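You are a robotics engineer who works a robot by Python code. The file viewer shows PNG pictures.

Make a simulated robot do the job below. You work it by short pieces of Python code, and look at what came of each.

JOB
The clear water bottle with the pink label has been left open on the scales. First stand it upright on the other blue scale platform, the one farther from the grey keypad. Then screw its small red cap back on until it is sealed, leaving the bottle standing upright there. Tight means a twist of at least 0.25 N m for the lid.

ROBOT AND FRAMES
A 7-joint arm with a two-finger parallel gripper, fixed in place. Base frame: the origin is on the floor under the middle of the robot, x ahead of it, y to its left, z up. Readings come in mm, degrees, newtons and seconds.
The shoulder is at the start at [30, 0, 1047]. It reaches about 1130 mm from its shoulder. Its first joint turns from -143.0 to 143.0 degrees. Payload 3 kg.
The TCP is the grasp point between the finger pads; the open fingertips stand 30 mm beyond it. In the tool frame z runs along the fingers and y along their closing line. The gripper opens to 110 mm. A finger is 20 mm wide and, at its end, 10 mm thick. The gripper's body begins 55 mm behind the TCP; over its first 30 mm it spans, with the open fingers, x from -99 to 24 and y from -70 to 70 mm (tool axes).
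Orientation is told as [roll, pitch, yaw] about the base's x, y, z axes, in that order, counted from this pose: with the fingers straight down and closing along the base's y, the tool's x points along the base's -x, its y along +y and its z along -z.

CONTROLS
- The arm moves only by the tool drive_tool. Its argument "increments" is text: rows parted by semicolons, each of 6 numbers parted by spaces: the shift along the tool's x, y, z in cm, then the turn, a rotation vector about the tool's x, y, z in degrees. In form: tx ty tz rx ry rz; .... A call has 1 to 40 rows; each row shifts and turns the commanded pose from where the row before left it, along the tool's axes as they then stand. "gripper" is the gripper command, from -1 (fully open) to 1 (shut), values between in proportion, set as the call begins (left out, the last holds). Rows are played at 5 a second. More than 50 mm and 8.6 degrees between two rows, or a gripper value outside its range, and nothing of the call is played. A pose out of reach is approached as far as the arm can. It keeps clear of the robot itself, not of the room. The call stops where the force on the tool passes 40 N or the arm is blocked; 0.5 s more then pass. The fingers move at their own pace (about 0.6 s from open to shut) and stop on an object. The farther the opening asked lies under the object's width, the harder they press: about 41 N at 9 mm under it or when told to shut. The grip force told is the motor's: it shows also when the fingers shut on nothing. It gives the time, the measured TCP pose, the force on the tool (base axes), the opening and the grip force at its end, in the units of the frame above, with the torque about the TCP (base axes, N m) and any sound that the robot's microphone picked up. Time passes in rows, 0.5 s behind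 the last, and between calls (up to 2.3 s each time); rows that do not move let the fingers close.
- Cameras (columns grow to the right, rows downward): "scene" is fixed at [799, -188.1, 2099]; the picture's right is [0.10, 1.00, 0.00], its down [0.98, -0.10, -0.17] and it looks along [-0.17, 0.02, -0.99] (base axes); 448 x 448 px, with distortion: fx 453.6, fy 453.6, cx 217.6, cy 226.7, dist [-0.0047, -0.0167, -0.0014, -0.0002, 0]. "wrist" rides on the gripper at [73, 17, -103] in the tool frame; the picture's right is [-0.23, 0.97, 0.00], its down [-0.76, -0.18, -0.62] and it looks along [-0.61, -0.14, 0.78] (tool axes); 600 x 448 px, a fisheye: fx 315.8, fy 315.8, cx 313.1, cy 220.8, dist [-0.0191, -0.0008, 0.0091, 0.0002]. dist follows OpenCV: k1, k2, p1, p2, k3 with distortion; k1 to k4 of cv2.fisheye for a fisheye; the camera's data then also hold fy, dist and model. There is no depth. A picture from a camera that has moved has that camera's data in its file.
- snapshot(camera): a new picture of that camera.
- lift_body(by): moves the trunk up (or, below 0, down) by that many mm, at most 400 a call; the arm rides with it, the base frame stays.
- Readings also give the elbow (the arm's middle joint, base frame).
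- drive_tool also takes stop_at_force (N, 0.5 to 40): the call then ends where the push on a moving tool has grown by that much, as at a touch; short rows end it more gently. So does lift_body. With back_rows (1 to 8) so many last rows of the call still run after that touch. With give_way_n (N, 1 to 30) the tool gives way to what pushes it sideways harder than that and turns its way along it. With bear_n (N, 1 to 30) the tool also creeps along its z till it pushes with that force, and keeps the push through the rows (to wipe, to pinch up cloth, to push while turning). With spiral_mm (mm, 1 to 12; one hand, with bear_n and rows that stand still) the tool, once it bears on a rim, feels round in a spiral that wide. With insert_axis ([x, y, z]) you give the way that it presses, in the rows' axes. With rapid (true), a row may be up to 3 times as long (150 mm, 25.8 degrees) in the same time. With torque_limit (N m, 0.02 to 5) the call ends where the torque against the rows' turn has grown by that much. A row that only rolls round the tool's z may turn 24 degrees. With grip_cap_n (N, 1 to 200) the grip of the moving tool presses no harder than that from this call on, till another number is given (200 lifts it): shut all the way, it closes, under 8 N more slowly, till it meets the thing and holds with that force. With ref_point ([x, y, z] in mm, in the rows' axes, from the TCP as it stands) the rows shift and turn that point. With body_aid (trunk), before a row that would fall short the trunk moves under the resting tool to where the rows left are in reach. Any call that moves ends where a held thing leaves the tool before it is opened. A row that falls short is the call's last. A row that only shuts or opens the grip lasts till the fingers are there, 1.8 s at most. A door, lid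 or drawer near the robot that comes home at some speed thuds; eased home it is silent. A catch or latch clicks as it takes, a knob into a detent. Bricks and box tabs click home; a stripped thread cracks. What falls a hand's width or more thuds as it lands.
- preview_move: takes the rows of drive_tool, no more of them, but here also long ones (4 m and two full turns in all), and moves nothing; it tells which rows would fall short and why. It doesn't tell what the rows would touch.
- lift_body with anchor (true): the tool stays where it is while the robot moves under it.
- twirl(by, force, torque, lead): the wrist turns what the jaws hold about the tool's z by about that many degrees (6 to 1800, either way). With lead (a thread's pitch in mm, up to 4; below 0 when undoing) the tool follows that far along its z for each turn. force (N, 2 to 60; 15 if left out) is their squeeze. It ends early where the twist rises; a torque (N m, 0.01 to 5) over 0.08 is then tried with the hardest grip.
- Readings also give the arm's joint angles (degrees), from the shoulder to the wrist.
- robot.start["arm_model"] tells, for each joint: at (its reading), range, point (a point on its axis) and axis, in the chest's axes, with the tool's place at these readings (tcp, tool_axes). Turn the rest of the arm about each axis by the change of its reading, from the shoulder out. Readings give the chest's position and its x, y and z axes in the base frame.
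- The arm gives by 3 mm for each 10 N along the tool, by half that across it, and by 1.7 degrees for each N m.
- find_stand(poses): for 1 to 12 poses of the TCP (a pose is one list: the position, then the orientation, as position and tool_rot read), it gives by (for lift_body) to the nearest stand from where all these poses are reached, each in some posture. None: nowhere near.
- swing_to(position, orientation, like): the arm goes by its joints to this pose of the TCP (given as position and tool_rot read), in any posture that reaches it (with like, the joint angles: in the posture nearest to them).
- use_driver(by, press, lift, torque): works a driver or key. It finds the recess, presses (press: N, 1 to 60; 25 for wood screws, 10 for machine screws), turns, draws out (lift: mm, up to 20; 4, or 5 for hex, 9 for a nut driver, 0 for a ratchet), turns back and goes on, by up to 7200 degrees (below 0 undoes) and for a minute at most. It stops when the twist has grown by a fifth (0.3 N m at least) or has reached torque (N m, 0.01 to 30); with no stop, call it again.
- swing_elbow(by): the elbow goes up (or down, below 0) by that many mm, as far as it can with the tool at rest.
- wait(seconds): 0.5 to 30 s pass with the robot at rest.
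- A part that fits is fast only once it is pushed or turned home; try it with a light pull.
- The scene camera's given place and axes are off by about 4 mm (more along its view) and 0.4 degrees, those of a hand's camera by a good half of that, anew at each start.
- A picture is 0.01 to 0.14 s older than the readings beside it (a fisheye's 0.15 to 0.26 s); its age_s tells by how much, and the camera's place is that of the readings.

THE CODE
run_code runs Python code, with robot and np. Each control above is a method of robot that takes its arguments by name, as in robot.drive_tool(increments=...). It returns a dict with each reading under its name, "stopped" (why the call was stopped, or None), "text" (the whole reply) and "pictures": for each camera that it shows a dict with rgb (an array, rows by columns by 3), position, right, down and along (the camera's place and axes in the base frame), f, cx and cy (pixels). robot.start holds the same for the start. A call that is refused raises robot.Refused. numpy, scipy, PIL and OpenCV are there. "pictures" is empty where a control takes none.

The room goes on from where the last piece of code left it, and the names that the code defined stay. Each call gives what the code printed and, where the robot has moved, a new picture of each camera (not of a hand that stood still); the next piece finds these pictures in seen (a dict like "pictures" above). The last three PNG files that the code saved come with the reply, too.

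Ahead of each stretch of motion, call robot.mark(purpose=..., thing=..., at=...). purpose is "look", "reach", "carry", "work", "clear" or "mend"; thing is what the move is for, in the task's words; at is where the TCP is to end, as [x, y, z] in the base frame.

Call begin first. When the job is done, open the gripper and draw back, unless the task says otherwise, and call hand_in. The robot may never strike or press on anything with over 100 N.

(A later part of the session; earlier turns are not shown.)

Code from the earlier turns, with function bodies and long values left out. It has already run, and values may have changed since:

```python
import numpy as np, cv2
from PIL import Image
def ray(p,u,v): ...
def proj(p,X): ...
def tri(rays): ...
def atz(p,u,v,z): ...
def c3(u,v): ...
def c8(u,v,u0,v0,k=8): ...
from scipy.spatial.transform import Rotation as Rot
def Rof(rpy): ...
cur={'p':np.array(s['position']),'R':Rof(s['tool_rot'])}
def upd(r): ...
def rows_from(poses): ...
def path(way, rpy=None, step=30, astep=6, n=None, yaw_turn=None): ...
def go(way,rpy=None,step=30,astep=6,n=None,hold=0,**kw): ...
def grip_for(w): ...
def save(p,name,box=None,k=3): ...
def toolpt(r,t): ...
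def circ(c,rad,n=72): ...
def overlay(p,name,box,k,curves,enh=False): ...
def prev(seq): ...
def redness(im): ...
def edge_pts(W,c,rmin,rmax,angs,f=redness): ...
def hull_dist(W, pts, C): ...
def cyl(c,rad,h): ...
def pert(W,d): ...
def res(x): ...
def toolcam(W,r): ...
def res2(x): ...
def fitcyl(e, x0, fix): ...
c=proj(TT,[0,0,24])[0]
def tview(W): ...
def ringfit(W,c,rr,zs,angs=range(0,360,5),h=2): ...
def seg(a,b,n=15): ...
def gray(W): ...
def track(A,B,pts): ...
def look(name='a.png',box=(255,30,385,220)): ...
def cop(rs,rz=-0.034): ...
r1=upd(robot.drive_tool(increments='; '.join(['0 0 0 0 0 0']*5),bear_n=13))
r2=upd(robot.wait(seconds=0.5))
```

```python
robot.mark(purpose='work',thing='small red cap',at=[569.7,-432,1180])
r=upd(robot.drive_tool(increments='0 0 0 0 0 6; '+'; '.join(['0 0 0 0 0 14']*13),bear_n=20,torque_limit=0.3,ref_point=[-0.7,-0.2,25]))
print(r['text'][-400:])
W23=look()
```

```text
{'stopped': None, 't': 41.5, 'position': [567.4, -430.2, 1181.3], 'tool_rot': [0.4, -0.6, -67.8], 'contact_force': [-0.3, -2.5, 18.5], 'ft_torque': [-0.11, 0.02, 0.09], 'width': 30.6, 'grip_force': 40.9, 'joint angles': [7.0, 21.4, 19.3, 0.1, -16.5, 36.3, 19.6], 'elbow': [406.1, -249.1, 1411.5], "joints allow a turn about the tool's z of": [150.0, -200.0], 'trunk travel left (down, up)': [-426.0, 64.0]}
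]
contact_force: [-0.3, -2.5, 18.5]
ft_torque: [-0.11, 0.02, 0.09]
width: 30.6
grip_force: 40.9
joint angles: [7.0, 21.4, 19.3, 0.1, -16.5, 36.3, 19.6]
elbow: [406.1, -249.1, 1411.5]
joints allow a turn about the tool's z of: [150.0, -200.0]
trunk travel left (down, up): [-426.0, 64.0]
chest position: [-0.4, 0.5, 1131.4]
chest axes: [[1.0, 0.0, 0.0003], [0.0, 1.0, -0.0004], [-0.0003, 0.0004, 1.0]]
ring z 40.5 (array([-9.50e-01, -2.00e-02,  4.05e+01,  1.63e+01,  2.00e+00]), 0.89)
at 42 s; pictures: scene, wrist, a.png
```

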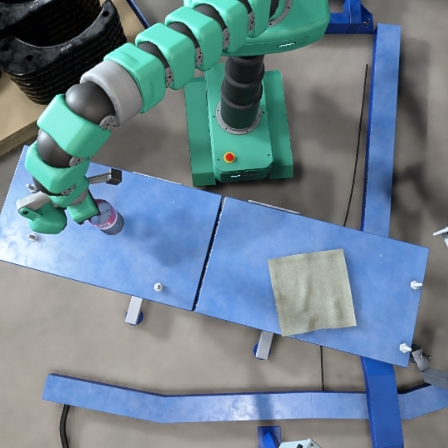

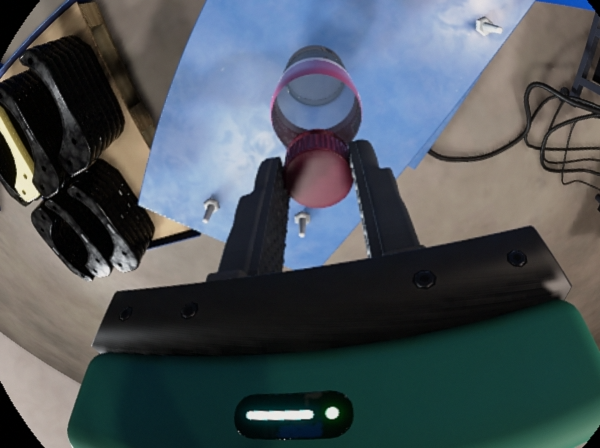

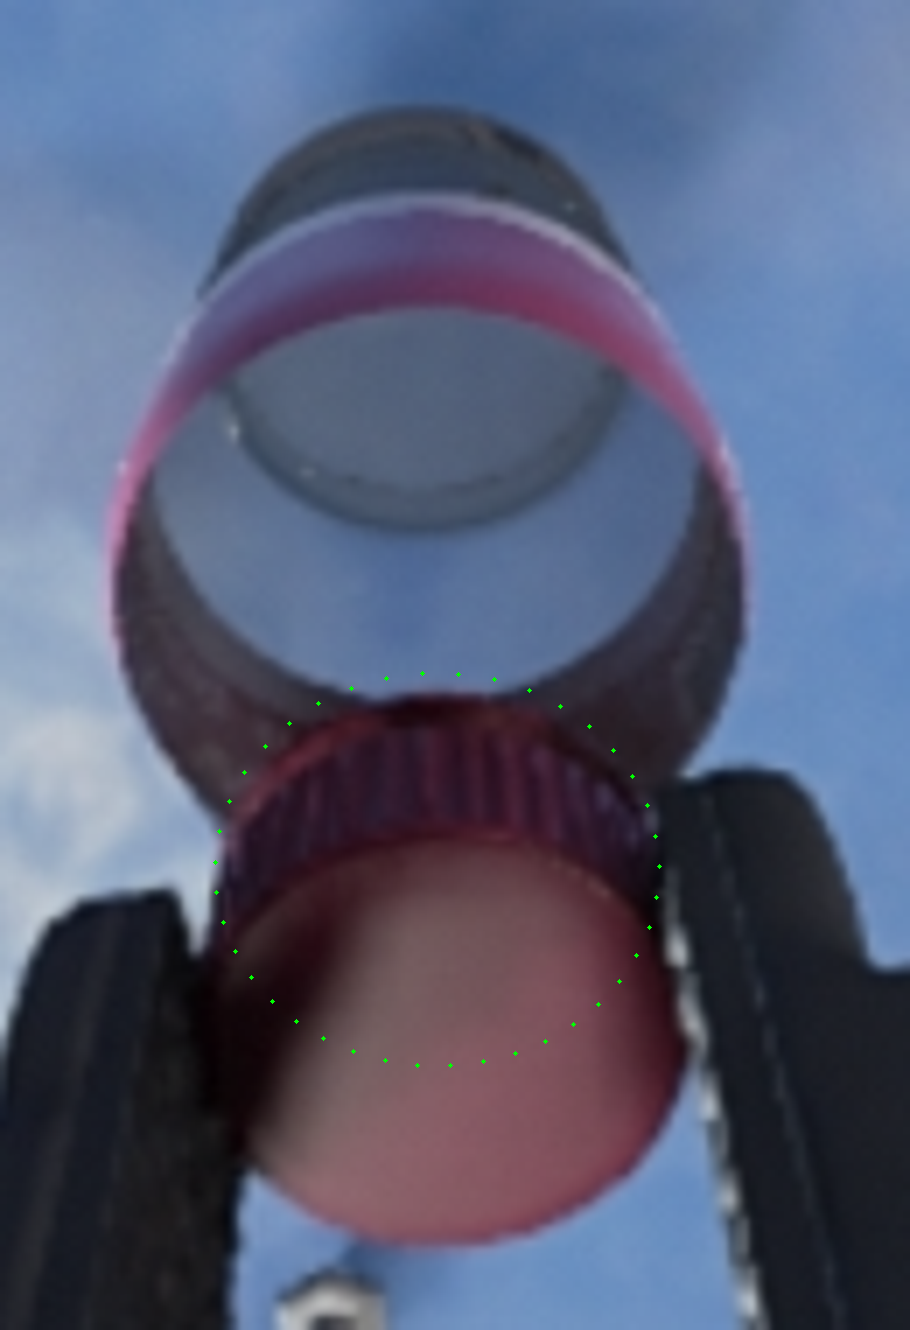

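```python
def state(r,rz=-0.251):
    R=Rof(r['tool_rot']);z=R[:,2];F=np.array(r.get('mean force',r['contact_force']));T=np.array(r['ft_torque'])
    print('tilt dir deg',np.degrees(z[:2]).round(2),'base cop mm',(np.array([(rz*F[0]-T[1])/F[2],(T[0]+rz*F[1])/F[2]])*1000).round(0),'twist',T[2])
def corr_row(dp,w,turn):
    R=cur['R'];t=R.T@np.array(dp,float)/10
    v=Rot.from_matrix(Rot.from_rotvec(R.T@np.radians(w)).as_matrix()@Rot.from_rotvec([0,0,np.radians(turn)]).as_matrix()).as_rotvec(degrees=True)
    return ' '.join(f'{x:.4f}' for x in [*t,*v])
robot.mark(purpose='work',thing='small red cap',at=[569,-431,1180])
r=upd(robot.drive_tool(increments=corr_row([0.6,-0.4,0],[0.55,0.8,0],4)+'; '+'; '.join(['0 0 0 0 0 9']*6),bear_n=27,torque_limit=0.3,ref_point=[-0.7,-0.2,25]))
state(r)
W24=look()
```

```text
{'stopped': None, 't': 43.4, 'position': [569.9, -432.3, 1179.8], 'tool_rot': [0.1, 0.1, -125.7], 'contact_force': [1.4, -2.2, 25.8], 'ft_torque': [-0.15, -0.14, 0.07], 'width': 30.6, 'grip_force': 41.0, 'joint angles': [4.8, 24.6, 20.8, -4.5, -12.2, 39.9, 74.4], 'elbow': [426.1, -247.7, 1379.5], "joints allow a turn about the tool's z of": [90.0, -260.0], 'trunk travel left (down, up)': [-426.0, 64.0]}
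tilt dir deg [0.14 0.02] base cop mm [-8. 16.] twist 0.07
ring z 39.5 (array([-1.01, -0.14, 39.5 , 16.3 ,  2.  ]), 0.71)
at 43 s; pictures: scene, wrist, a.png
```

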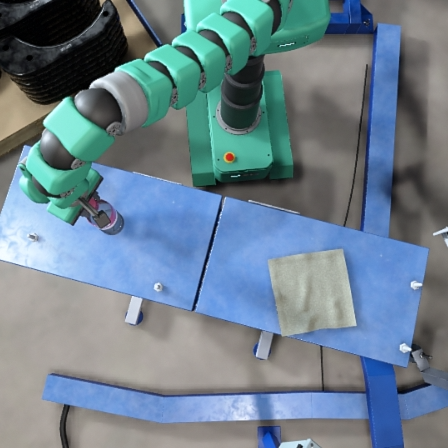

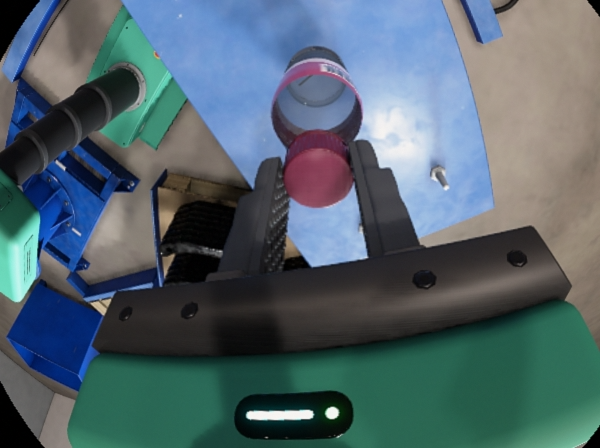

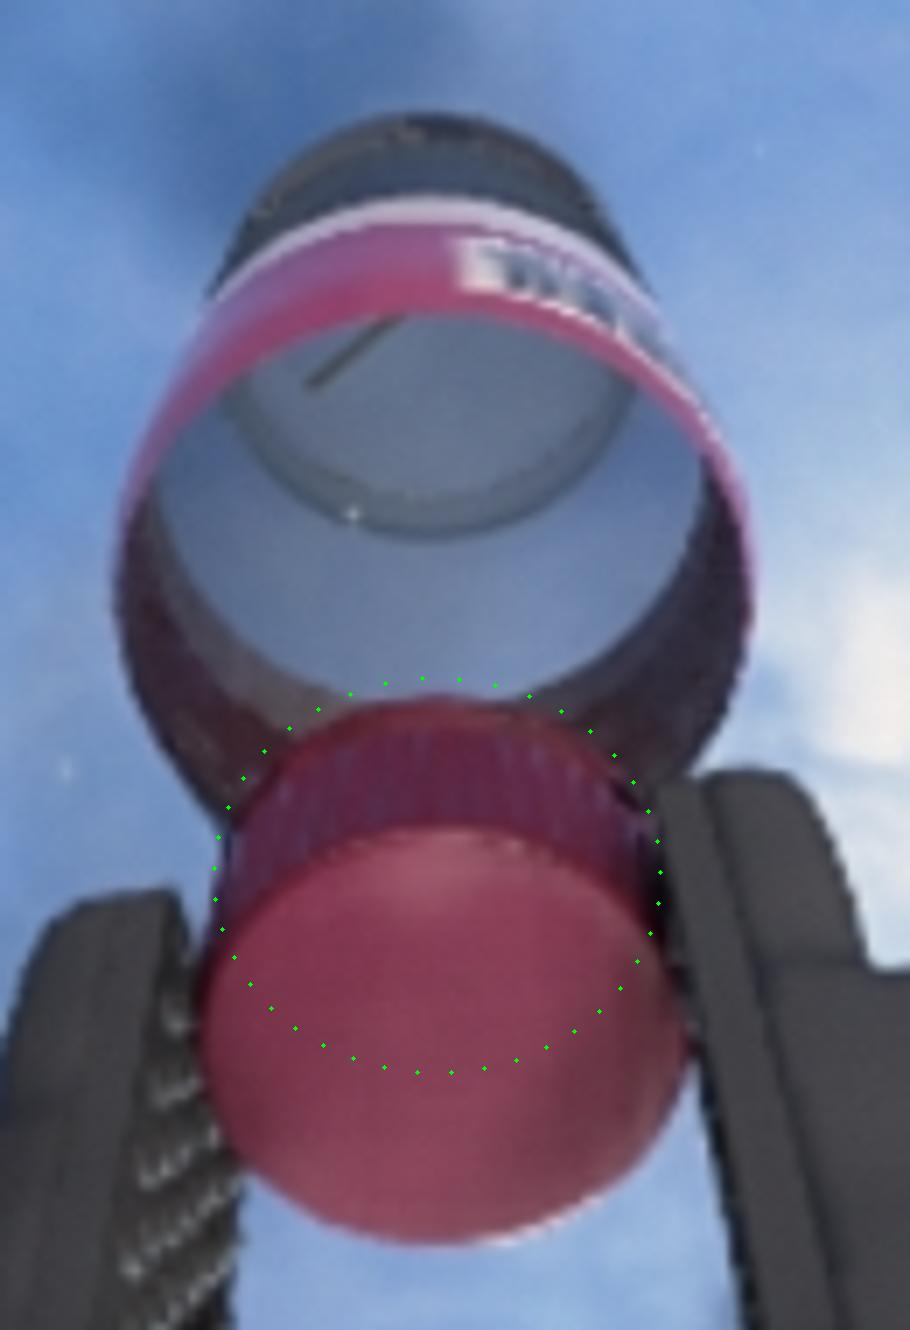

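```python
inc=corr_row([0.2,-0.4,0],[0,0,0],5)+'; '+'; '.join(['0 0 0 0 0 7']*11)
pv=robot.preview_move(increments=inc)['text'];print(pv)
if 'every row is in reach' in pv:
    robot.mark(purpose='work',thing='small red cap',at=[569.5,-432,1179])
    r=upd(robot.drive_tool(increments=inc,bear_n=28,torque_limit=0.3,ref_point=[-0.7,-0.2,25]))
    state(r)
    W25=look()
```

```text
every row is in reach
{'stopped': None, 't': 46.7, 'position': [569.1, -429.8, 1179.0], 'tool_rot': [0.2, 0.0, 152.7], 'contact_force': [-0.3, -0.3, 25.7], 'ft_torque': [-0.02, -0.1, 0.21], 'width': 30.6, 'grip_force': 41.0, 'joint angles': [5.2, 24.6, 20.5, -4.5, -12.3, 40.0, 156.2], 'elbow': [422.2, -248.3, 1379.2], "joints allow a turn about the tool's z of": [10.0, -350.0], 'trunk travel left (down, up)': [-426.0, 64.0]}
tilt dir deg [-0.09 -0.18] base cop mm [7. 2.] twist 0.21
ring z 39.8 (array([-0.97, -0.06, 39.8 , 16.3 ,  2.  ]), 0.84)
at 47 s; pictures: scene, wrist, a.png
```

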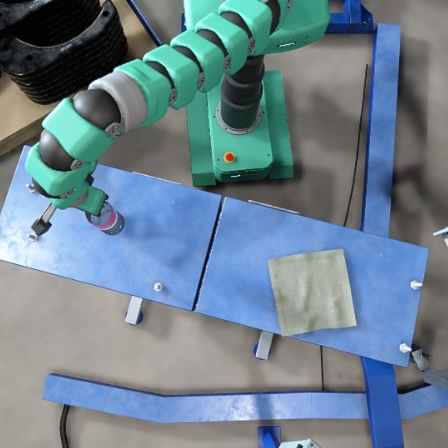

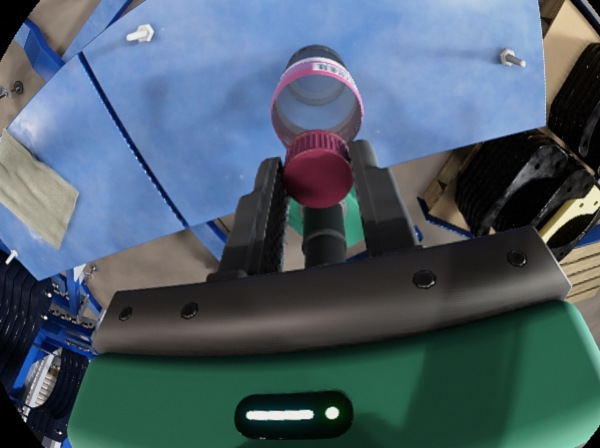

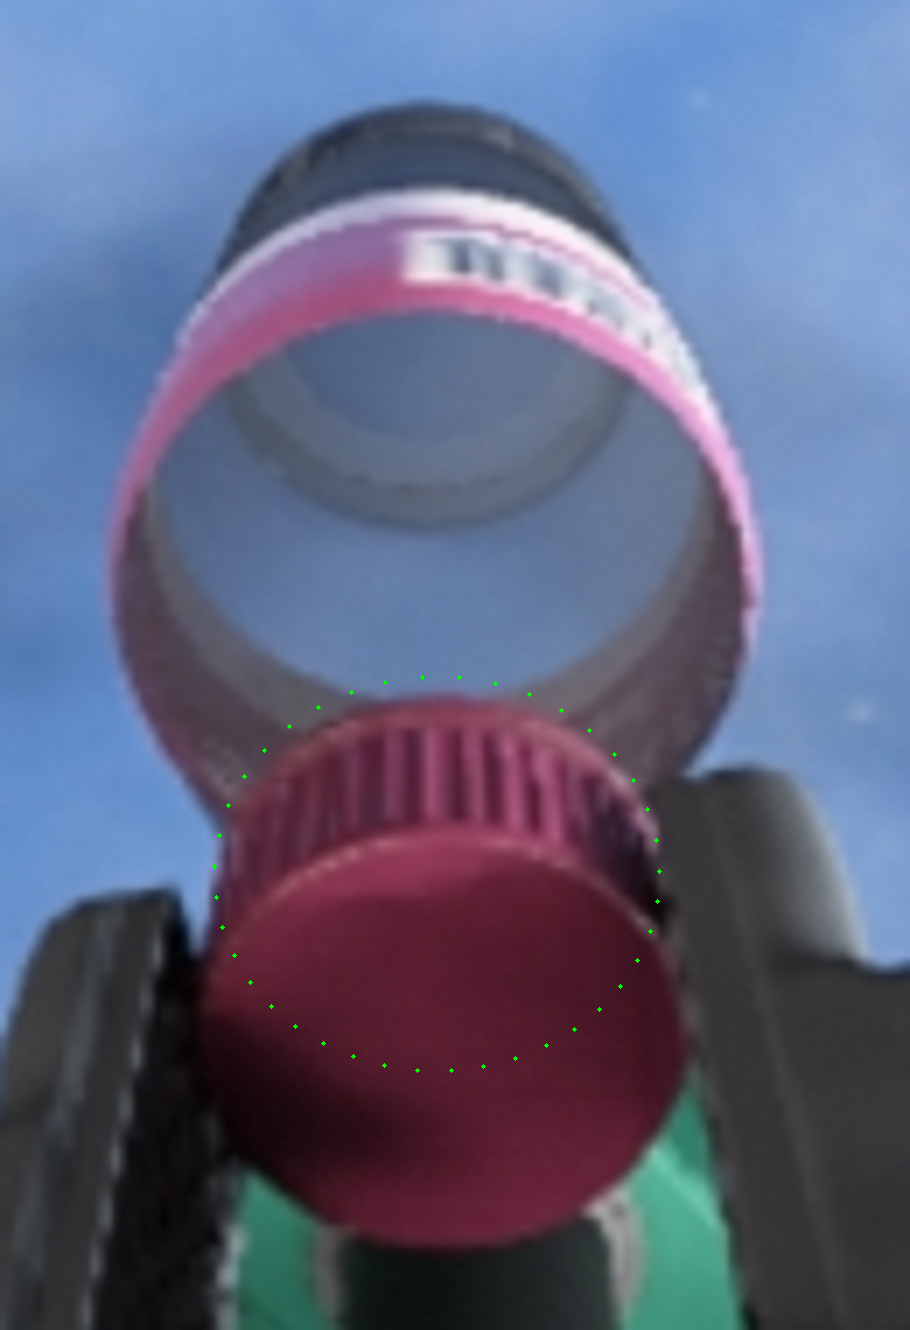

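```python
for _ in range(2):
    r=upd(robot.wait(seconds=0.5));state(r)
W26=robot.snapshot(camera='wrist')['pictures']['wrist']
print(robot.preview_move(increments='0 0 0.3 0 0 0; 0 0 0 0 0 12')['text'])
print(robot.preview_move(increments='0 0 0.3 0 0 0; 0 0 0 0 0 20')['text'])
Image.fromarray(np.vstack([W['rgb'][50:95,270:365] for W in (W24,W25,W26)])).resize((95*10,135*10),Image.BICUBIC).save('a.png')
```

```text
{'stopped': None, 't': 47.2, 'position': [569.0, -430.2, 1179.0], 'tool_rot': [0.0, -0.1, 152.4], 'contact_force': [0.7, -0.2, 27.3], 'mean force': [0.77, -0.01, 26.1], 'ft_torque': [-0.14, -0.1, 0.09], 'width': 30.6, 'grip_force': 41.4, 'joint angles': [5.4, 24.6, 20.4, -4.4, -12.2, 40.0, 156.4], 'elbow': [425.6, -250.6, 1375.2], 'trunk travel left (down, up)': [-426.0, 64.0]}
tilt dir deg [-0.09  0.05] base cop mm [-4. -5.] twist 0.09
{'stopped': None, 't': 47.7, 'position': [569.0, -430.2, 1179.0], 'tool_rot': [0.0, -0.1, 152.3], 'contact_force': [1.4, 0.3, 25.4], 'mean force': [0.8, -0.1, 26.14], 'ft_torque': [-0.09, -0.16, 0.1], 'width': 30.6, 'grip_force': 41.0, 'joint angles': [5.5, 24.6, 20.4, -4.5, -12.1, 40.0, 156.5], 'elbow': [425.6, -250.6, 1375.2], 'trunk travel left (down, up)': [-426.0, 64.0]}
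tilt dir deg [-0.09  0.05] base cop mm [-2. -2.] twist 0.1
every row is in reach
would fall short: row 2 (row 2: joint 6, 7 at its end (1 is at the shoulder); short by 2.0 mm and 4.0 degrees; another posture of the arm reaches the last pose; with body_aid the robot looks for a place from which the rows are in reach)
at 48 s; pictures: scene, wrist, a.png
```

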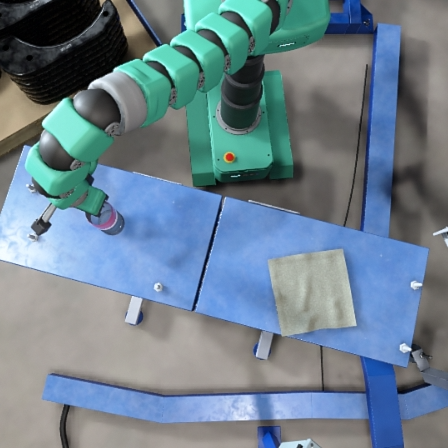

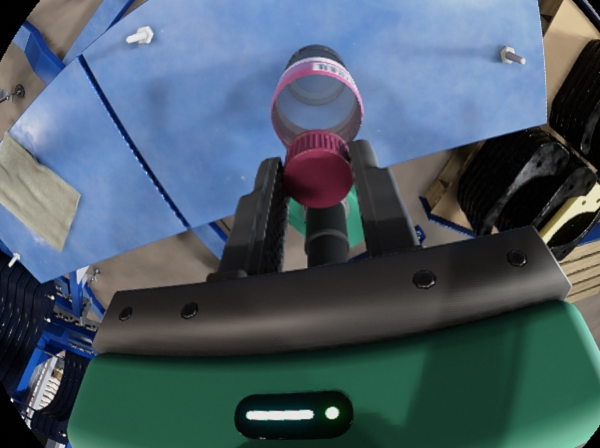

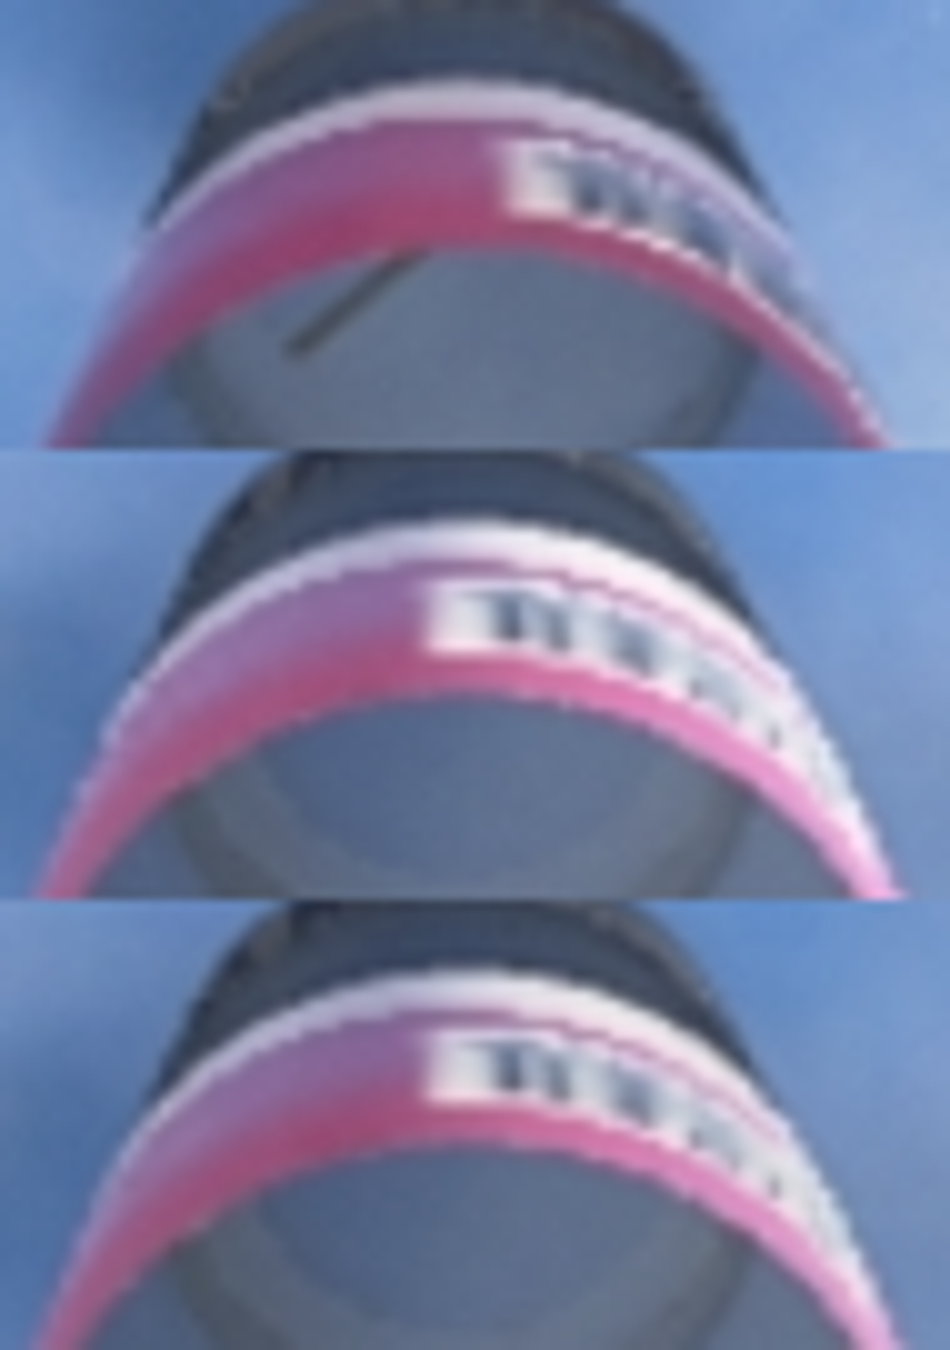

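```python
robot.mark(purpose='work',thing='small red cap',at=[569,-430.5,1179])
r=upd(robot.drive_tool(increments=corr_row([0,0,-1.4],[0.09,0.13,0],0)+'; '+corr_row([0,0,-1.3],[0.09,0.13,0],0)+'; 0 0 0 0 0 0; 0 0 0 0 0 0; 0 0 0 0 0 0',ref_point=[-0.7,-0.2,25]))
state(r)
```

```text
{'stopped': None, 't': 48.8, 'position': [568.8, -431.3, 1179.0], 'tool_rot': [-0.2, -0.2, 152.2], 'contact_force': [0.3, 0.0, 32.2], 'mean force': [0.23, 1.37, 32.23], 'ft_torque': [-0.01, -0.05, 0.05], 'width': 30.6, 'grip_force': 40.8, 'joint angles': [7.7, 22.9, 18.9, -1.8, -14.0, 38.0, 158.6], 'elbow': [415.4, -253.7, 1393.5], "joints allow a turn about the tool's z of": [10.0, -350.0], 'trunk travel left (down, up)': [-426.0, 64.0]}
tilt dir deg [-0.08  0.27] base cop mm [ -0. -11.] twist 0.05
at 49 s; pictures: scene, wrist
```

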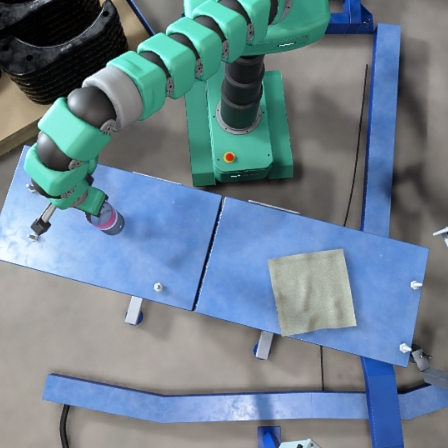

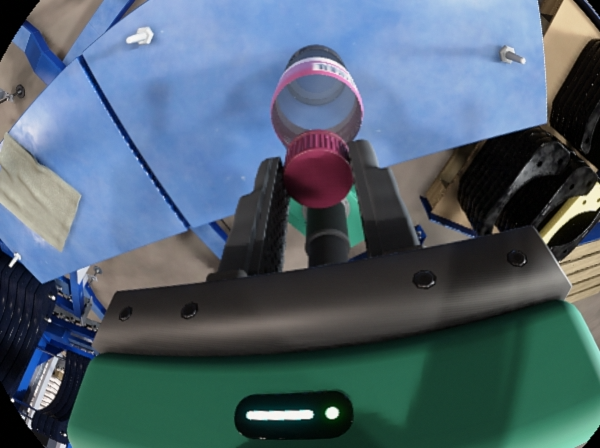

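```python
inc=corr_row([0,0.25,-1.7],[0,0,0],0)+'; 0 0 0 0 0 4; 0 0 0 0 0 4; 0 0 0 0 0 4'
pv=robot.preview_move(increments=inc)['text'];print(pv)
if 'every row is in reach' in pv:
    robot.mark(purpose='work',thing='small red cap',at=[569,-430.8,1179])
    r=upd(robot.drive_tool(increments=inc,torque_limit=0.33,ref_point=[-0.7,-0.2,25]))
    state(r)
    W27=robot.snapshot(camera='wrist')['pictures']['wrist']
    Image.fromarray(np.vstack([W['rgb'][50:95,270:365] for W in (W24,W26,W27)])).resize((95*10,135*10),Image.BICUBIC).save('a.png')
```

```text
every row is in reach
{'stopped': None, 't': 50.5, 'position': [569.4, -430.9, 1179.5], 'tool_rot': [-0.1, -0.3, 140.8], 'contact_force': [2.3, -0.9, 36.4], 'ft_torque': [-0.06, -0.05, 0.25], 'width': 30.6, 'grip_force': 41.3, 'joint angles': [10.2, 21.8, 17.4, 0.0, -14.6, 36.7, 171.8], 'elbow': [411.9, -257.8, 1407.4], "joints allow a turn about the tool's z of": [0.0, -360.0], 'trunk travel left (down, up)': [-426.0, 64.0]}
tilt dir deg [-0.17  0.27] base cop mm [-14.   5.] twist 0.25
at 50 s; pictures: scene, wrist, a.png
```

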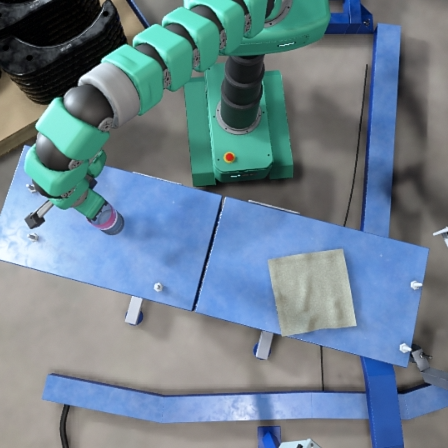

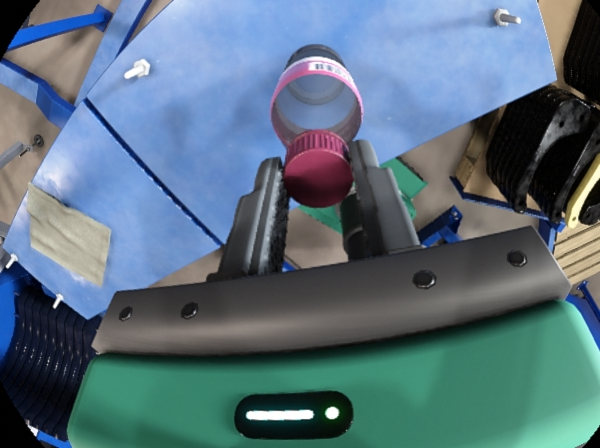

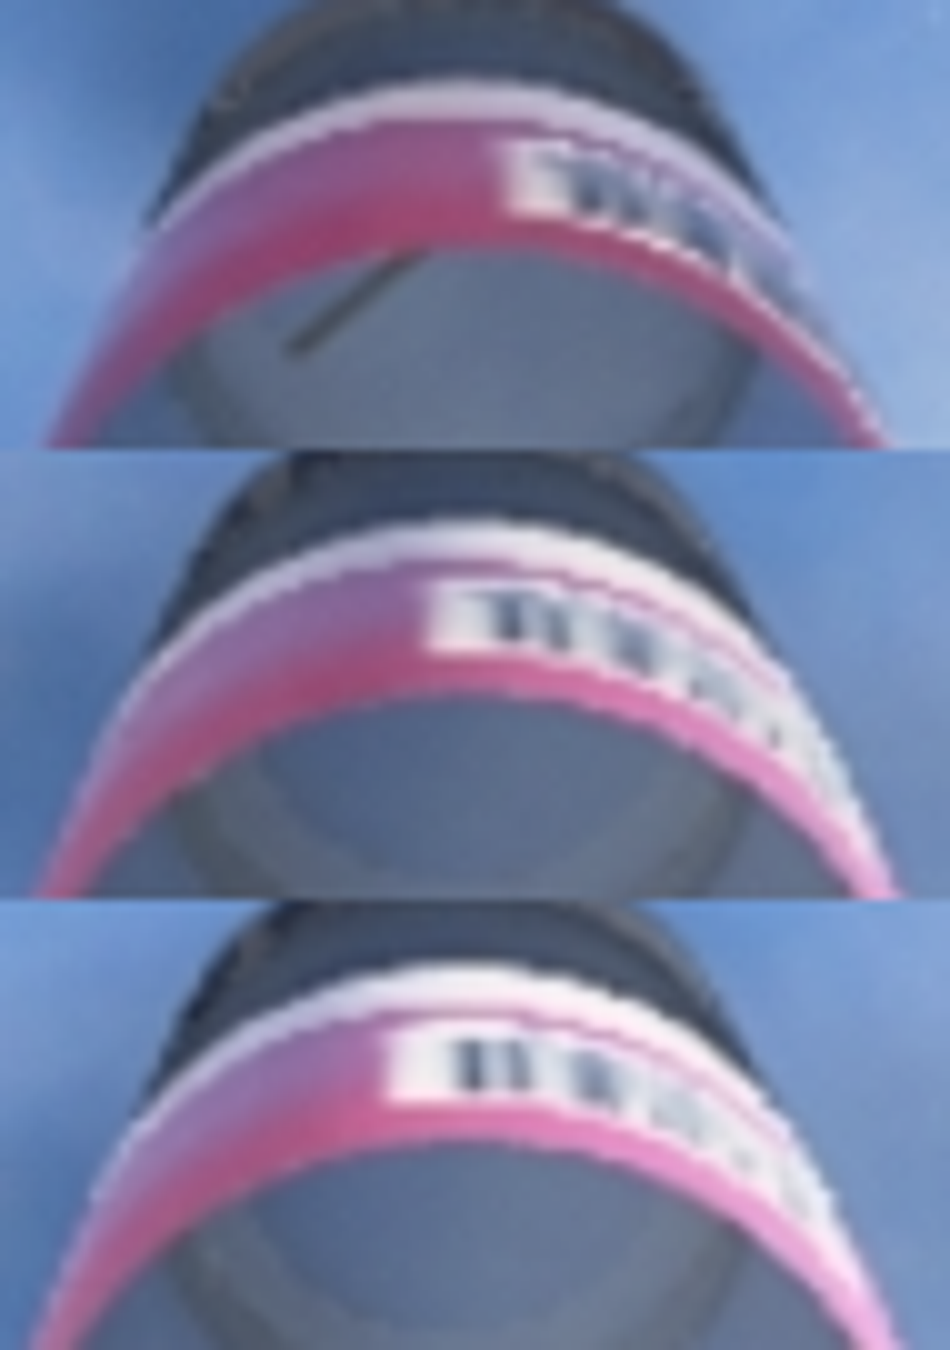

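```python
robot.mark(purpose='work',thing='small red cap',at=[569,-430.8,1179.5])
row=corr_row([-0.8/3,0.55/3,16.5/3],[-0.73/3,-1.06/3,0],0)
r=upd(robot.drive_tool(increments='; '.join([row]*3)+'; 0 0 0 0 0 0',ref_point=[-0.7,-0.2,25]))
state(r)
```

```text
{'stopped': None, 't': 51.4, 'position': [568.9, -429.9, 1181.6], 'tool_rot': [-0.1, -0.1, 140.3], 'contact_force': [-0.6, -0.1, 1.6], 'ft_torque': [-0.02, 0.09, -0.01], 'width': 30.6, 'grip_force': 40.8, 'joint angles': [9.4, 21.4, 17.9, 0.4, -15.5, 36.4, 172.3], 'elbow': [405.5, -255.7, 1413.1], "joints allow a turn about the tool's z of": [0.0, -360.0], 'trunk travel left (down, up)': [-426.0, 64.0]}
tilt dir deg [-0.01  0.14] base cop mm [38.  3.] twist -0.01
at 51 s; pictures: scene, wrist
```

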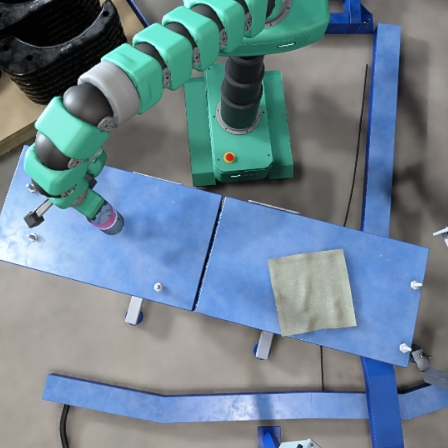

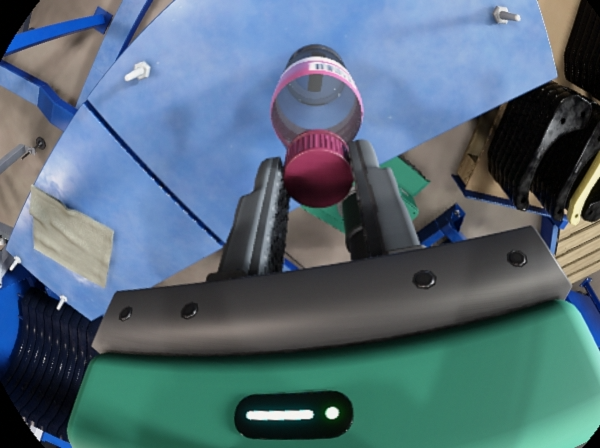

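```python
robot.mark(purpose='reach',thing='small red cap',at=[569,-430.5,1181])
r=upd(robot.drive_tool(increments='0 0 0 0 0 0',gripper=grip_for(43)))
if r['width']>38:
    r=upd(robot.drive_tool(increments='0 0 0 0 0 -15; 0 0 0 0 0 -23; 0 0 0 0 0 -22; 0 0 0 0 0 -10; 0 0 0 0 0 0',ref_point=[-0.7,-0.2,25]))
W28=robot.snapshot(camera='wrist')['pictures']['wrist']
e=edge_pts(W28,c,20,50,list(range(30,150,4)));print('cap now',fitcyl(e,[0,0,19,15.8,14],{2:19.5,3:15.8,4:14}))
overlay(tview(W28),'a.png',(255,30,385,220),7,[circ([-.3,-.25,19.5],15.8,40)])
```

```text
{'stopped': None, 't': 52.0, 'position': [569.1, -429.9, 1182.0], 'tool_rot': [-0.2, 0.2, 140.2], 'contact_force': [-0.1, 0.1, 0.3], 'mean force': [-0.33, -0.14, -0.02], 'ft_torque': [-0.02, -0.02, 0.03], 'width': 43.5, 'grip_force': 0.1, 'joint angles': [9.1, 21.2, 18.1, 0.6, -15.8, 36.1, 172.3], 'elbow': [404.5, -253.3, 1414.5], "joints allow a turn about the tool's z of": [0.0, -360.0], 'trunk travel left (down, up)': [-426.0, 64.0]}
{'stopped': None, 't': 53.2, 'position': [569.5, -430.1, 1180.5], 'tool_rot': [0.2, -0.2, -149.9], 'contact_force': [0.2, -0.4, 0.0], 'ft_torque': [0.01, 0.01, 0.01], 'width': 43.5, 'grip_force': 0.1, 'joint angles': [22.5, 19.5, 10.1, 4.8, -10.9, 33.5, 108.0], 'elbow': [391.1, -270.0, 1441.7], "joints allow a turn about the tool's z of": [70.0, -290.0], 'trunk travel left (down, up)': [-426.0, 64.0]}
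cap now (array([-0.58,  1.35, 19.5 , 15.8 , 14.  ]), 5.0)
at 53 s; pictures: scene, wrist, a.png
```

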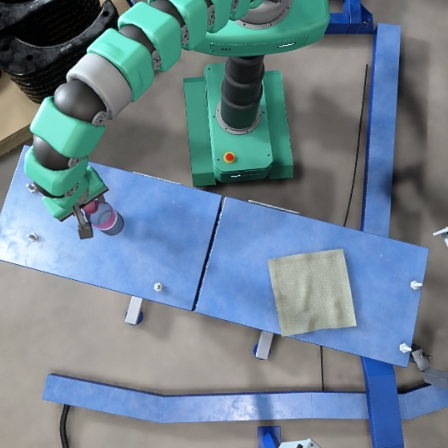

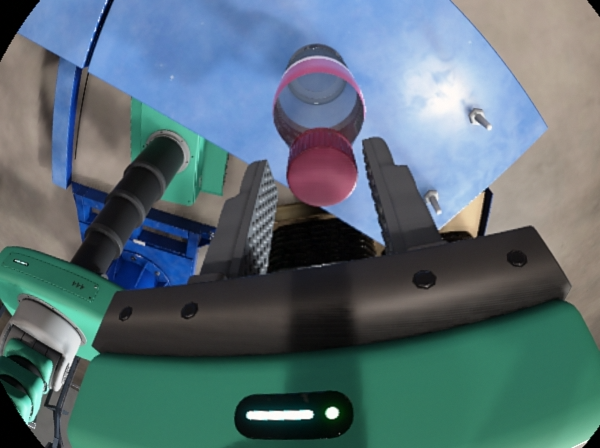

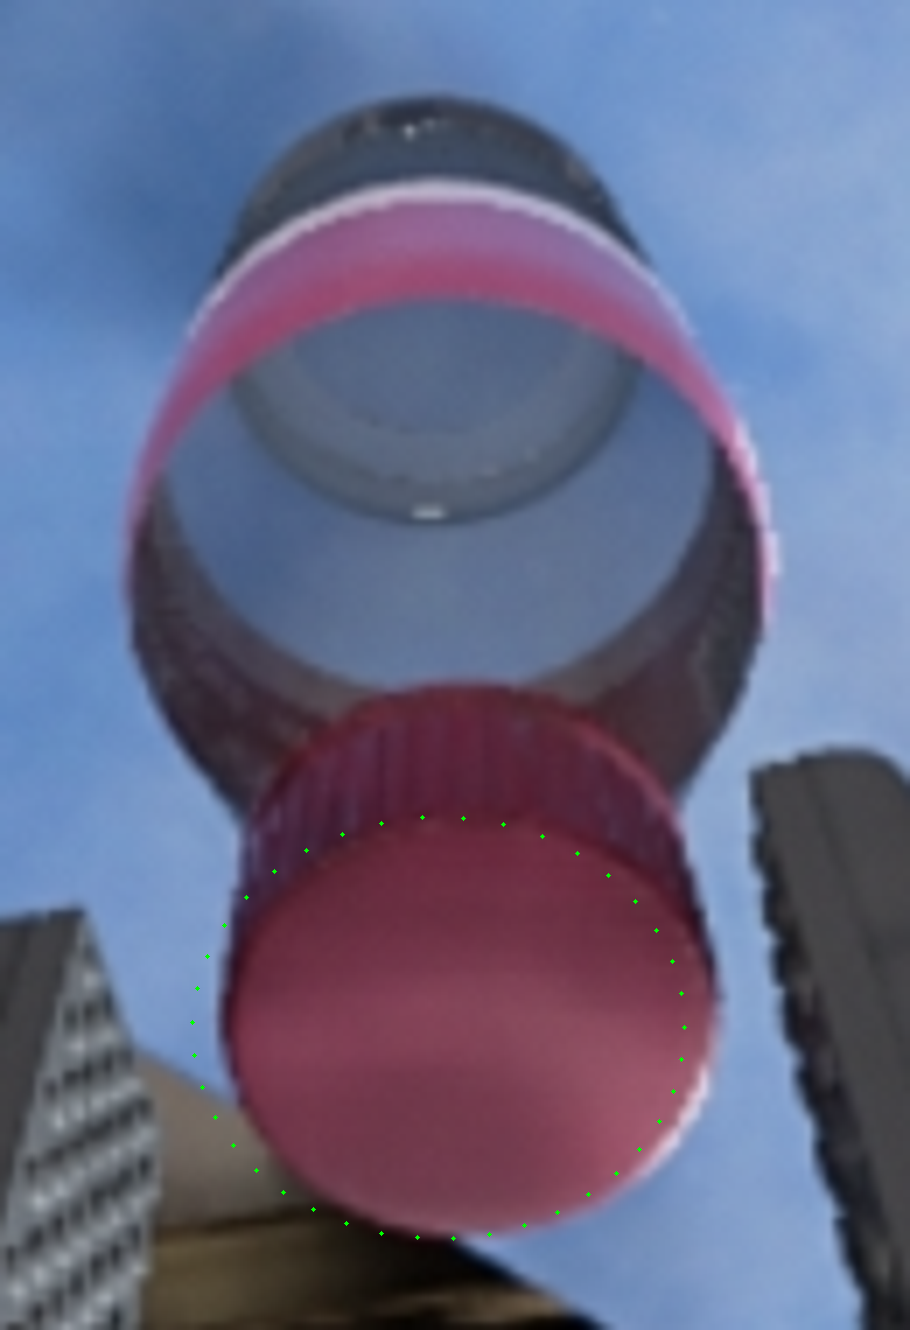

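```python
robot.mark(purpose='reach',thing='small red cap',at=[570,-431,1180.5])
r=upd(robot.drive_tool(increments='-0.03 0.15 0 0 0 0; 0 0 0 0 0 0; 0 0 0 0 0 0; 0 0 0 0 0 0',gripper=1))
robot.mark(purpose='work',thing='small red cap',at=[570,-431,1179])
row=corr_row([0.8/3,-0.55/3,-14.5/3],[0.62/3,0.92/3,0],0)
r=upd(robot.drive_tool(increments='; '.join([row]*3)+'; 0 0 0 0 0 0; 0 0 0 0 0 0; 0 0 0 0 0 0',ref_point=[0,-0.2,25]))
state(r)
W29=look()
```

```text
{'stopped': None, 't': 54.2, 'position': [569.3, -432.0, 1180.4], 'tool_rot': [0.3, 0.2, -150.0], 'contact_force': [-0.1, -0.6, 1.7], 'mean force': [-0.02, 0.28, 1.38], 'ft_torque': [0.02, 0.01, 0.01], 'width': 30.6, 'grip_force': 41.0, 'joint angles': [22.4, 19.5, 10.3, 4.8, -10.7, 33.5, 107.8], 'elbow': [388.4, -271.0, 1439.3], "joints allow a turn about the tool's z of": [70.0, -290.0], 'trunk travel left (down, up)': [-426.0, 64.0]}
{'stopped': None, 't': 55.4, 'position': [571.2, -433.3, 1179.6], 'tool_rot': [-0.1, -0.1, -149.9], 'contact_force': [-0.5, 1.2, 28.5], 'mean force': [-0.71, 0.79, 28.75], 'ft_torque': [-0.06, 0.04, -0.02], 'width': 30.6, 'grip_force': 41.1, 'joint angles': [22.4, 20.1, 10.2, 3.9, -10.2, 34.2, 107.4], 'elbow': [396.2, -272.1, 1433.4], "joints allow a turn about the tool's z of": [70.0, -290.0], 'trunk travel left (down, up)': [-426.0, 64.0]}
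tilt dir deg [-0.14  0.04] base cop mm [ 5. -9.] twist -0.02
ring z 39.7 (array([-0.82, -0.08, 39.7 , 16.3 ,  2.  ]), 0.48)
at 55 s; pictures: scene, wrist, a.png
```

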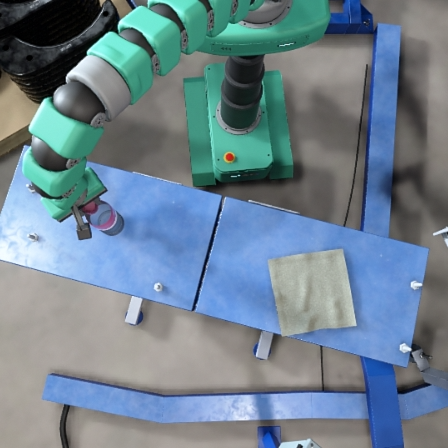

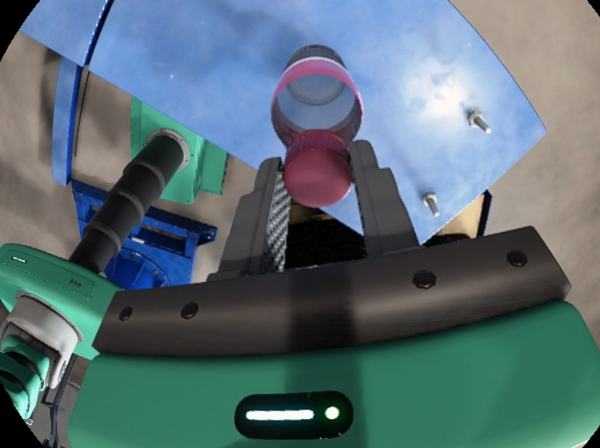

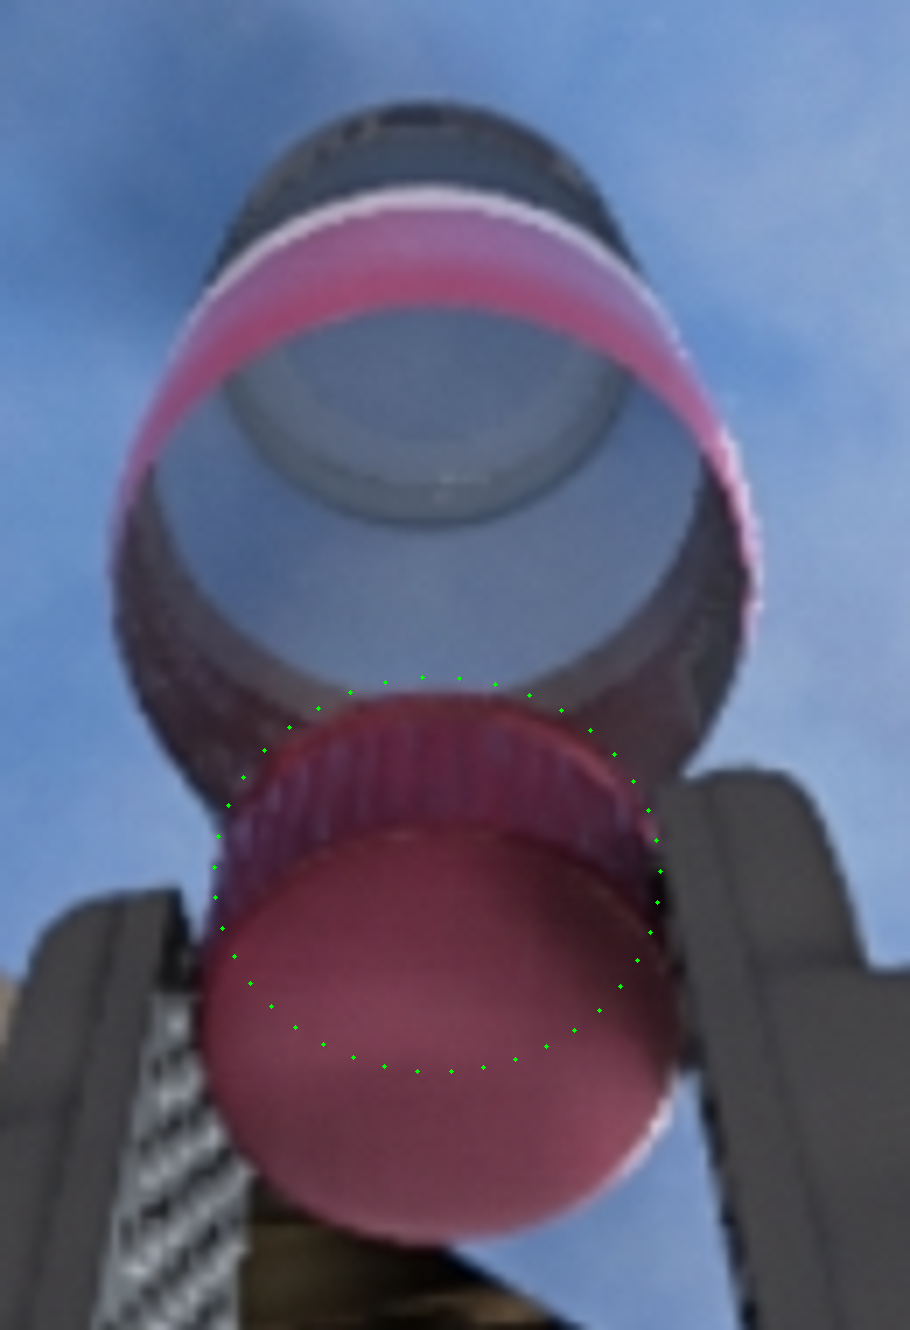

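```python
robot.mark(purpose='work',thing='small red cap',at=[570.5,-432.5,1179])
row=corr_row([-0.15,0.15,-1.85],[0.05,0.08,0],0)
r=upd(robot.drive_tool(increments='; '.join([row]*2)+'; 0 0 0 0 0 0; 0 0 0 0 0 0; 0 0 0 0 0 0',ref_point=[-0.5,-0.2,25]))
state(r)
if r['mean force'][2]<36.8:
    r=upd(robot.drive_tool(increments='; '.join(['0 0 0 0 0 3']*7),torque_limit=0.30,ref_point=[-0.5,-0.2,25]))
    state(r)
W30=look()
```

```text
{'stopped': None, 't': 56.5, 'position': [571.0, -433.2, 1179.3], 'tool_rot': [-0.1, -0.1, -149.9], 'contact_force': [0.2, 1.1, 34.8], 'mean force': [0.1, 0.73, 34.95], 'ft_torque': [-0.04, -0.07, 0.0], 'width': 30.6, 'grip_force': 41.0, 'joint angles': [22.4, 20.1, 10.2, 3.9, -10.2, 34.2, 107.4], 'elbow': [395.6, -270.0, 1433.3], "joints allow a turn about the tool's z of": [70.0, -290.0], 'trunk travel left (down, up)': [-426.0, 64.0]}
tilt dir deg [-0.14  0.04] base cop mm [ 1. -6.] twist 0.0
{'stopped': None, 't': 59.2, 'position': [570.0, -432.6, 1179.2], 'tool_rot': [-0.2, -0.2, -170.3], 'contact_force': [0.5, -0.8, 35.7], 'ft_torque': [-0.14, -0.01, 0.22], 'width': 30.6, 'grip_force': 40.9, 'joint angles': [18.4, 20.4, 12.7, 3.1, -12.3, 34.7, 126.5], 'elbow': [402.5, -266.3, 1426.8], "joints allow a turn about the tool's z of": [50.0, -310.0], 'trunk travel left (down, up)': [-426.0, 64.0]}
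tilt dir deg [-0.23  0.16] base cop mm [-3.  2.] twist 0.22
ring z 38.9 (array([-0.66,  0.  , 38.9 , 16.3 ,  2.  ]), 0.43)
at 59 s; pictures: scene, wrist, a.png
```

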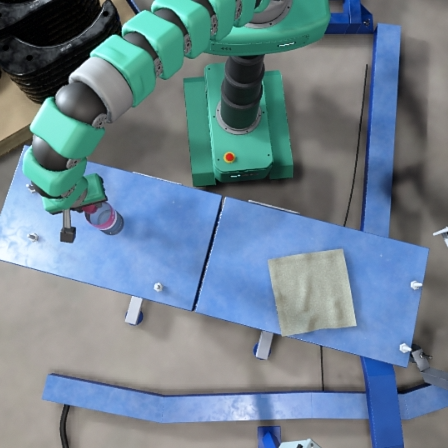

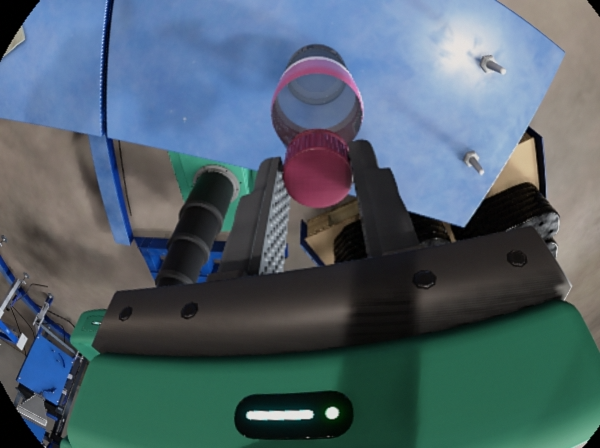

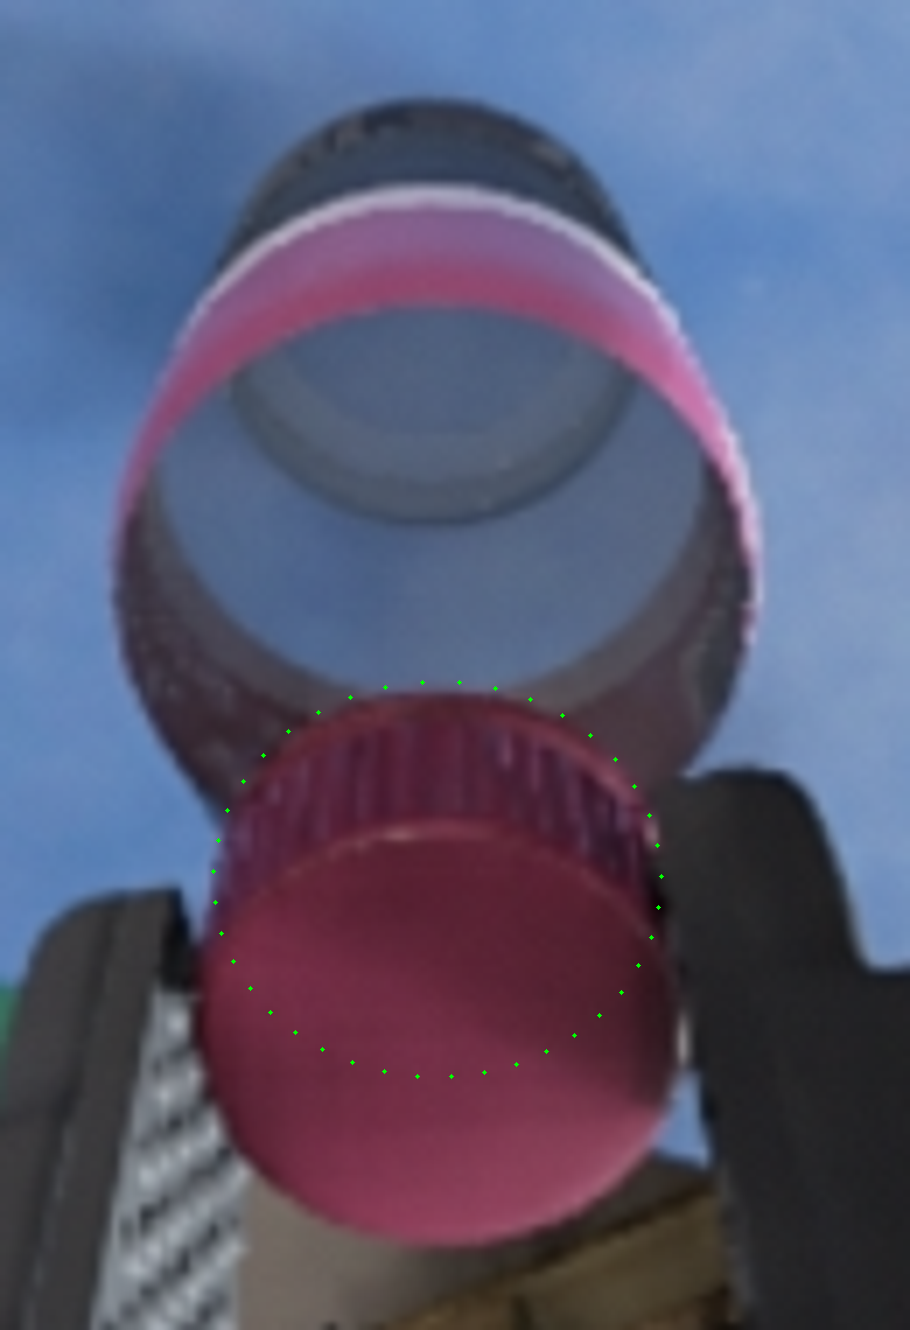

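```python
for sec in (0.5,0.5,0.5):
    r=robot.wait(seconds=sec);print(r['t'],r['mean force'],r['ft_torque'],r['tool_rot'])
r=upd(r)
```

```text
59.7 [-0.01, -0.71, 35.59] [-0.14, -0.02, 0.16] [-0.1, -0.2, -170.5]
60.2 [-0.31, -0.81, 35.39] [-0.14, 0.01, 0.13] [-0.1, -0.2, -170.6]
60.7 [0.11, -0.88, 35.35] [-0.15, -0.04, 0.03] [-0.2, 0.0, -170.7]
{'stopped': None, 't': 60.7, 'position': [570.1, -432.6, 1179.2], 'tool_rot': [-0.2, 0.0, -170.7], 'contact_force': [0.5, -1.2, 36.1], 'mean force': [0.11, -0.88, 35.35], 'ft_torque': [-0.15, -0.04, 0.03], 'width': 30.6, 'grip_force': 41.2, 'joint angles': [18.3, 20.4, 12.7, 3.1, -12.3, 34.7, 126.8], 'elbow': [397.3, -265.8, 1427.5], 'trunk travel left (down, up)': [-426.0, 64.0]}
at 61 s; pictures: scene, wrist
```

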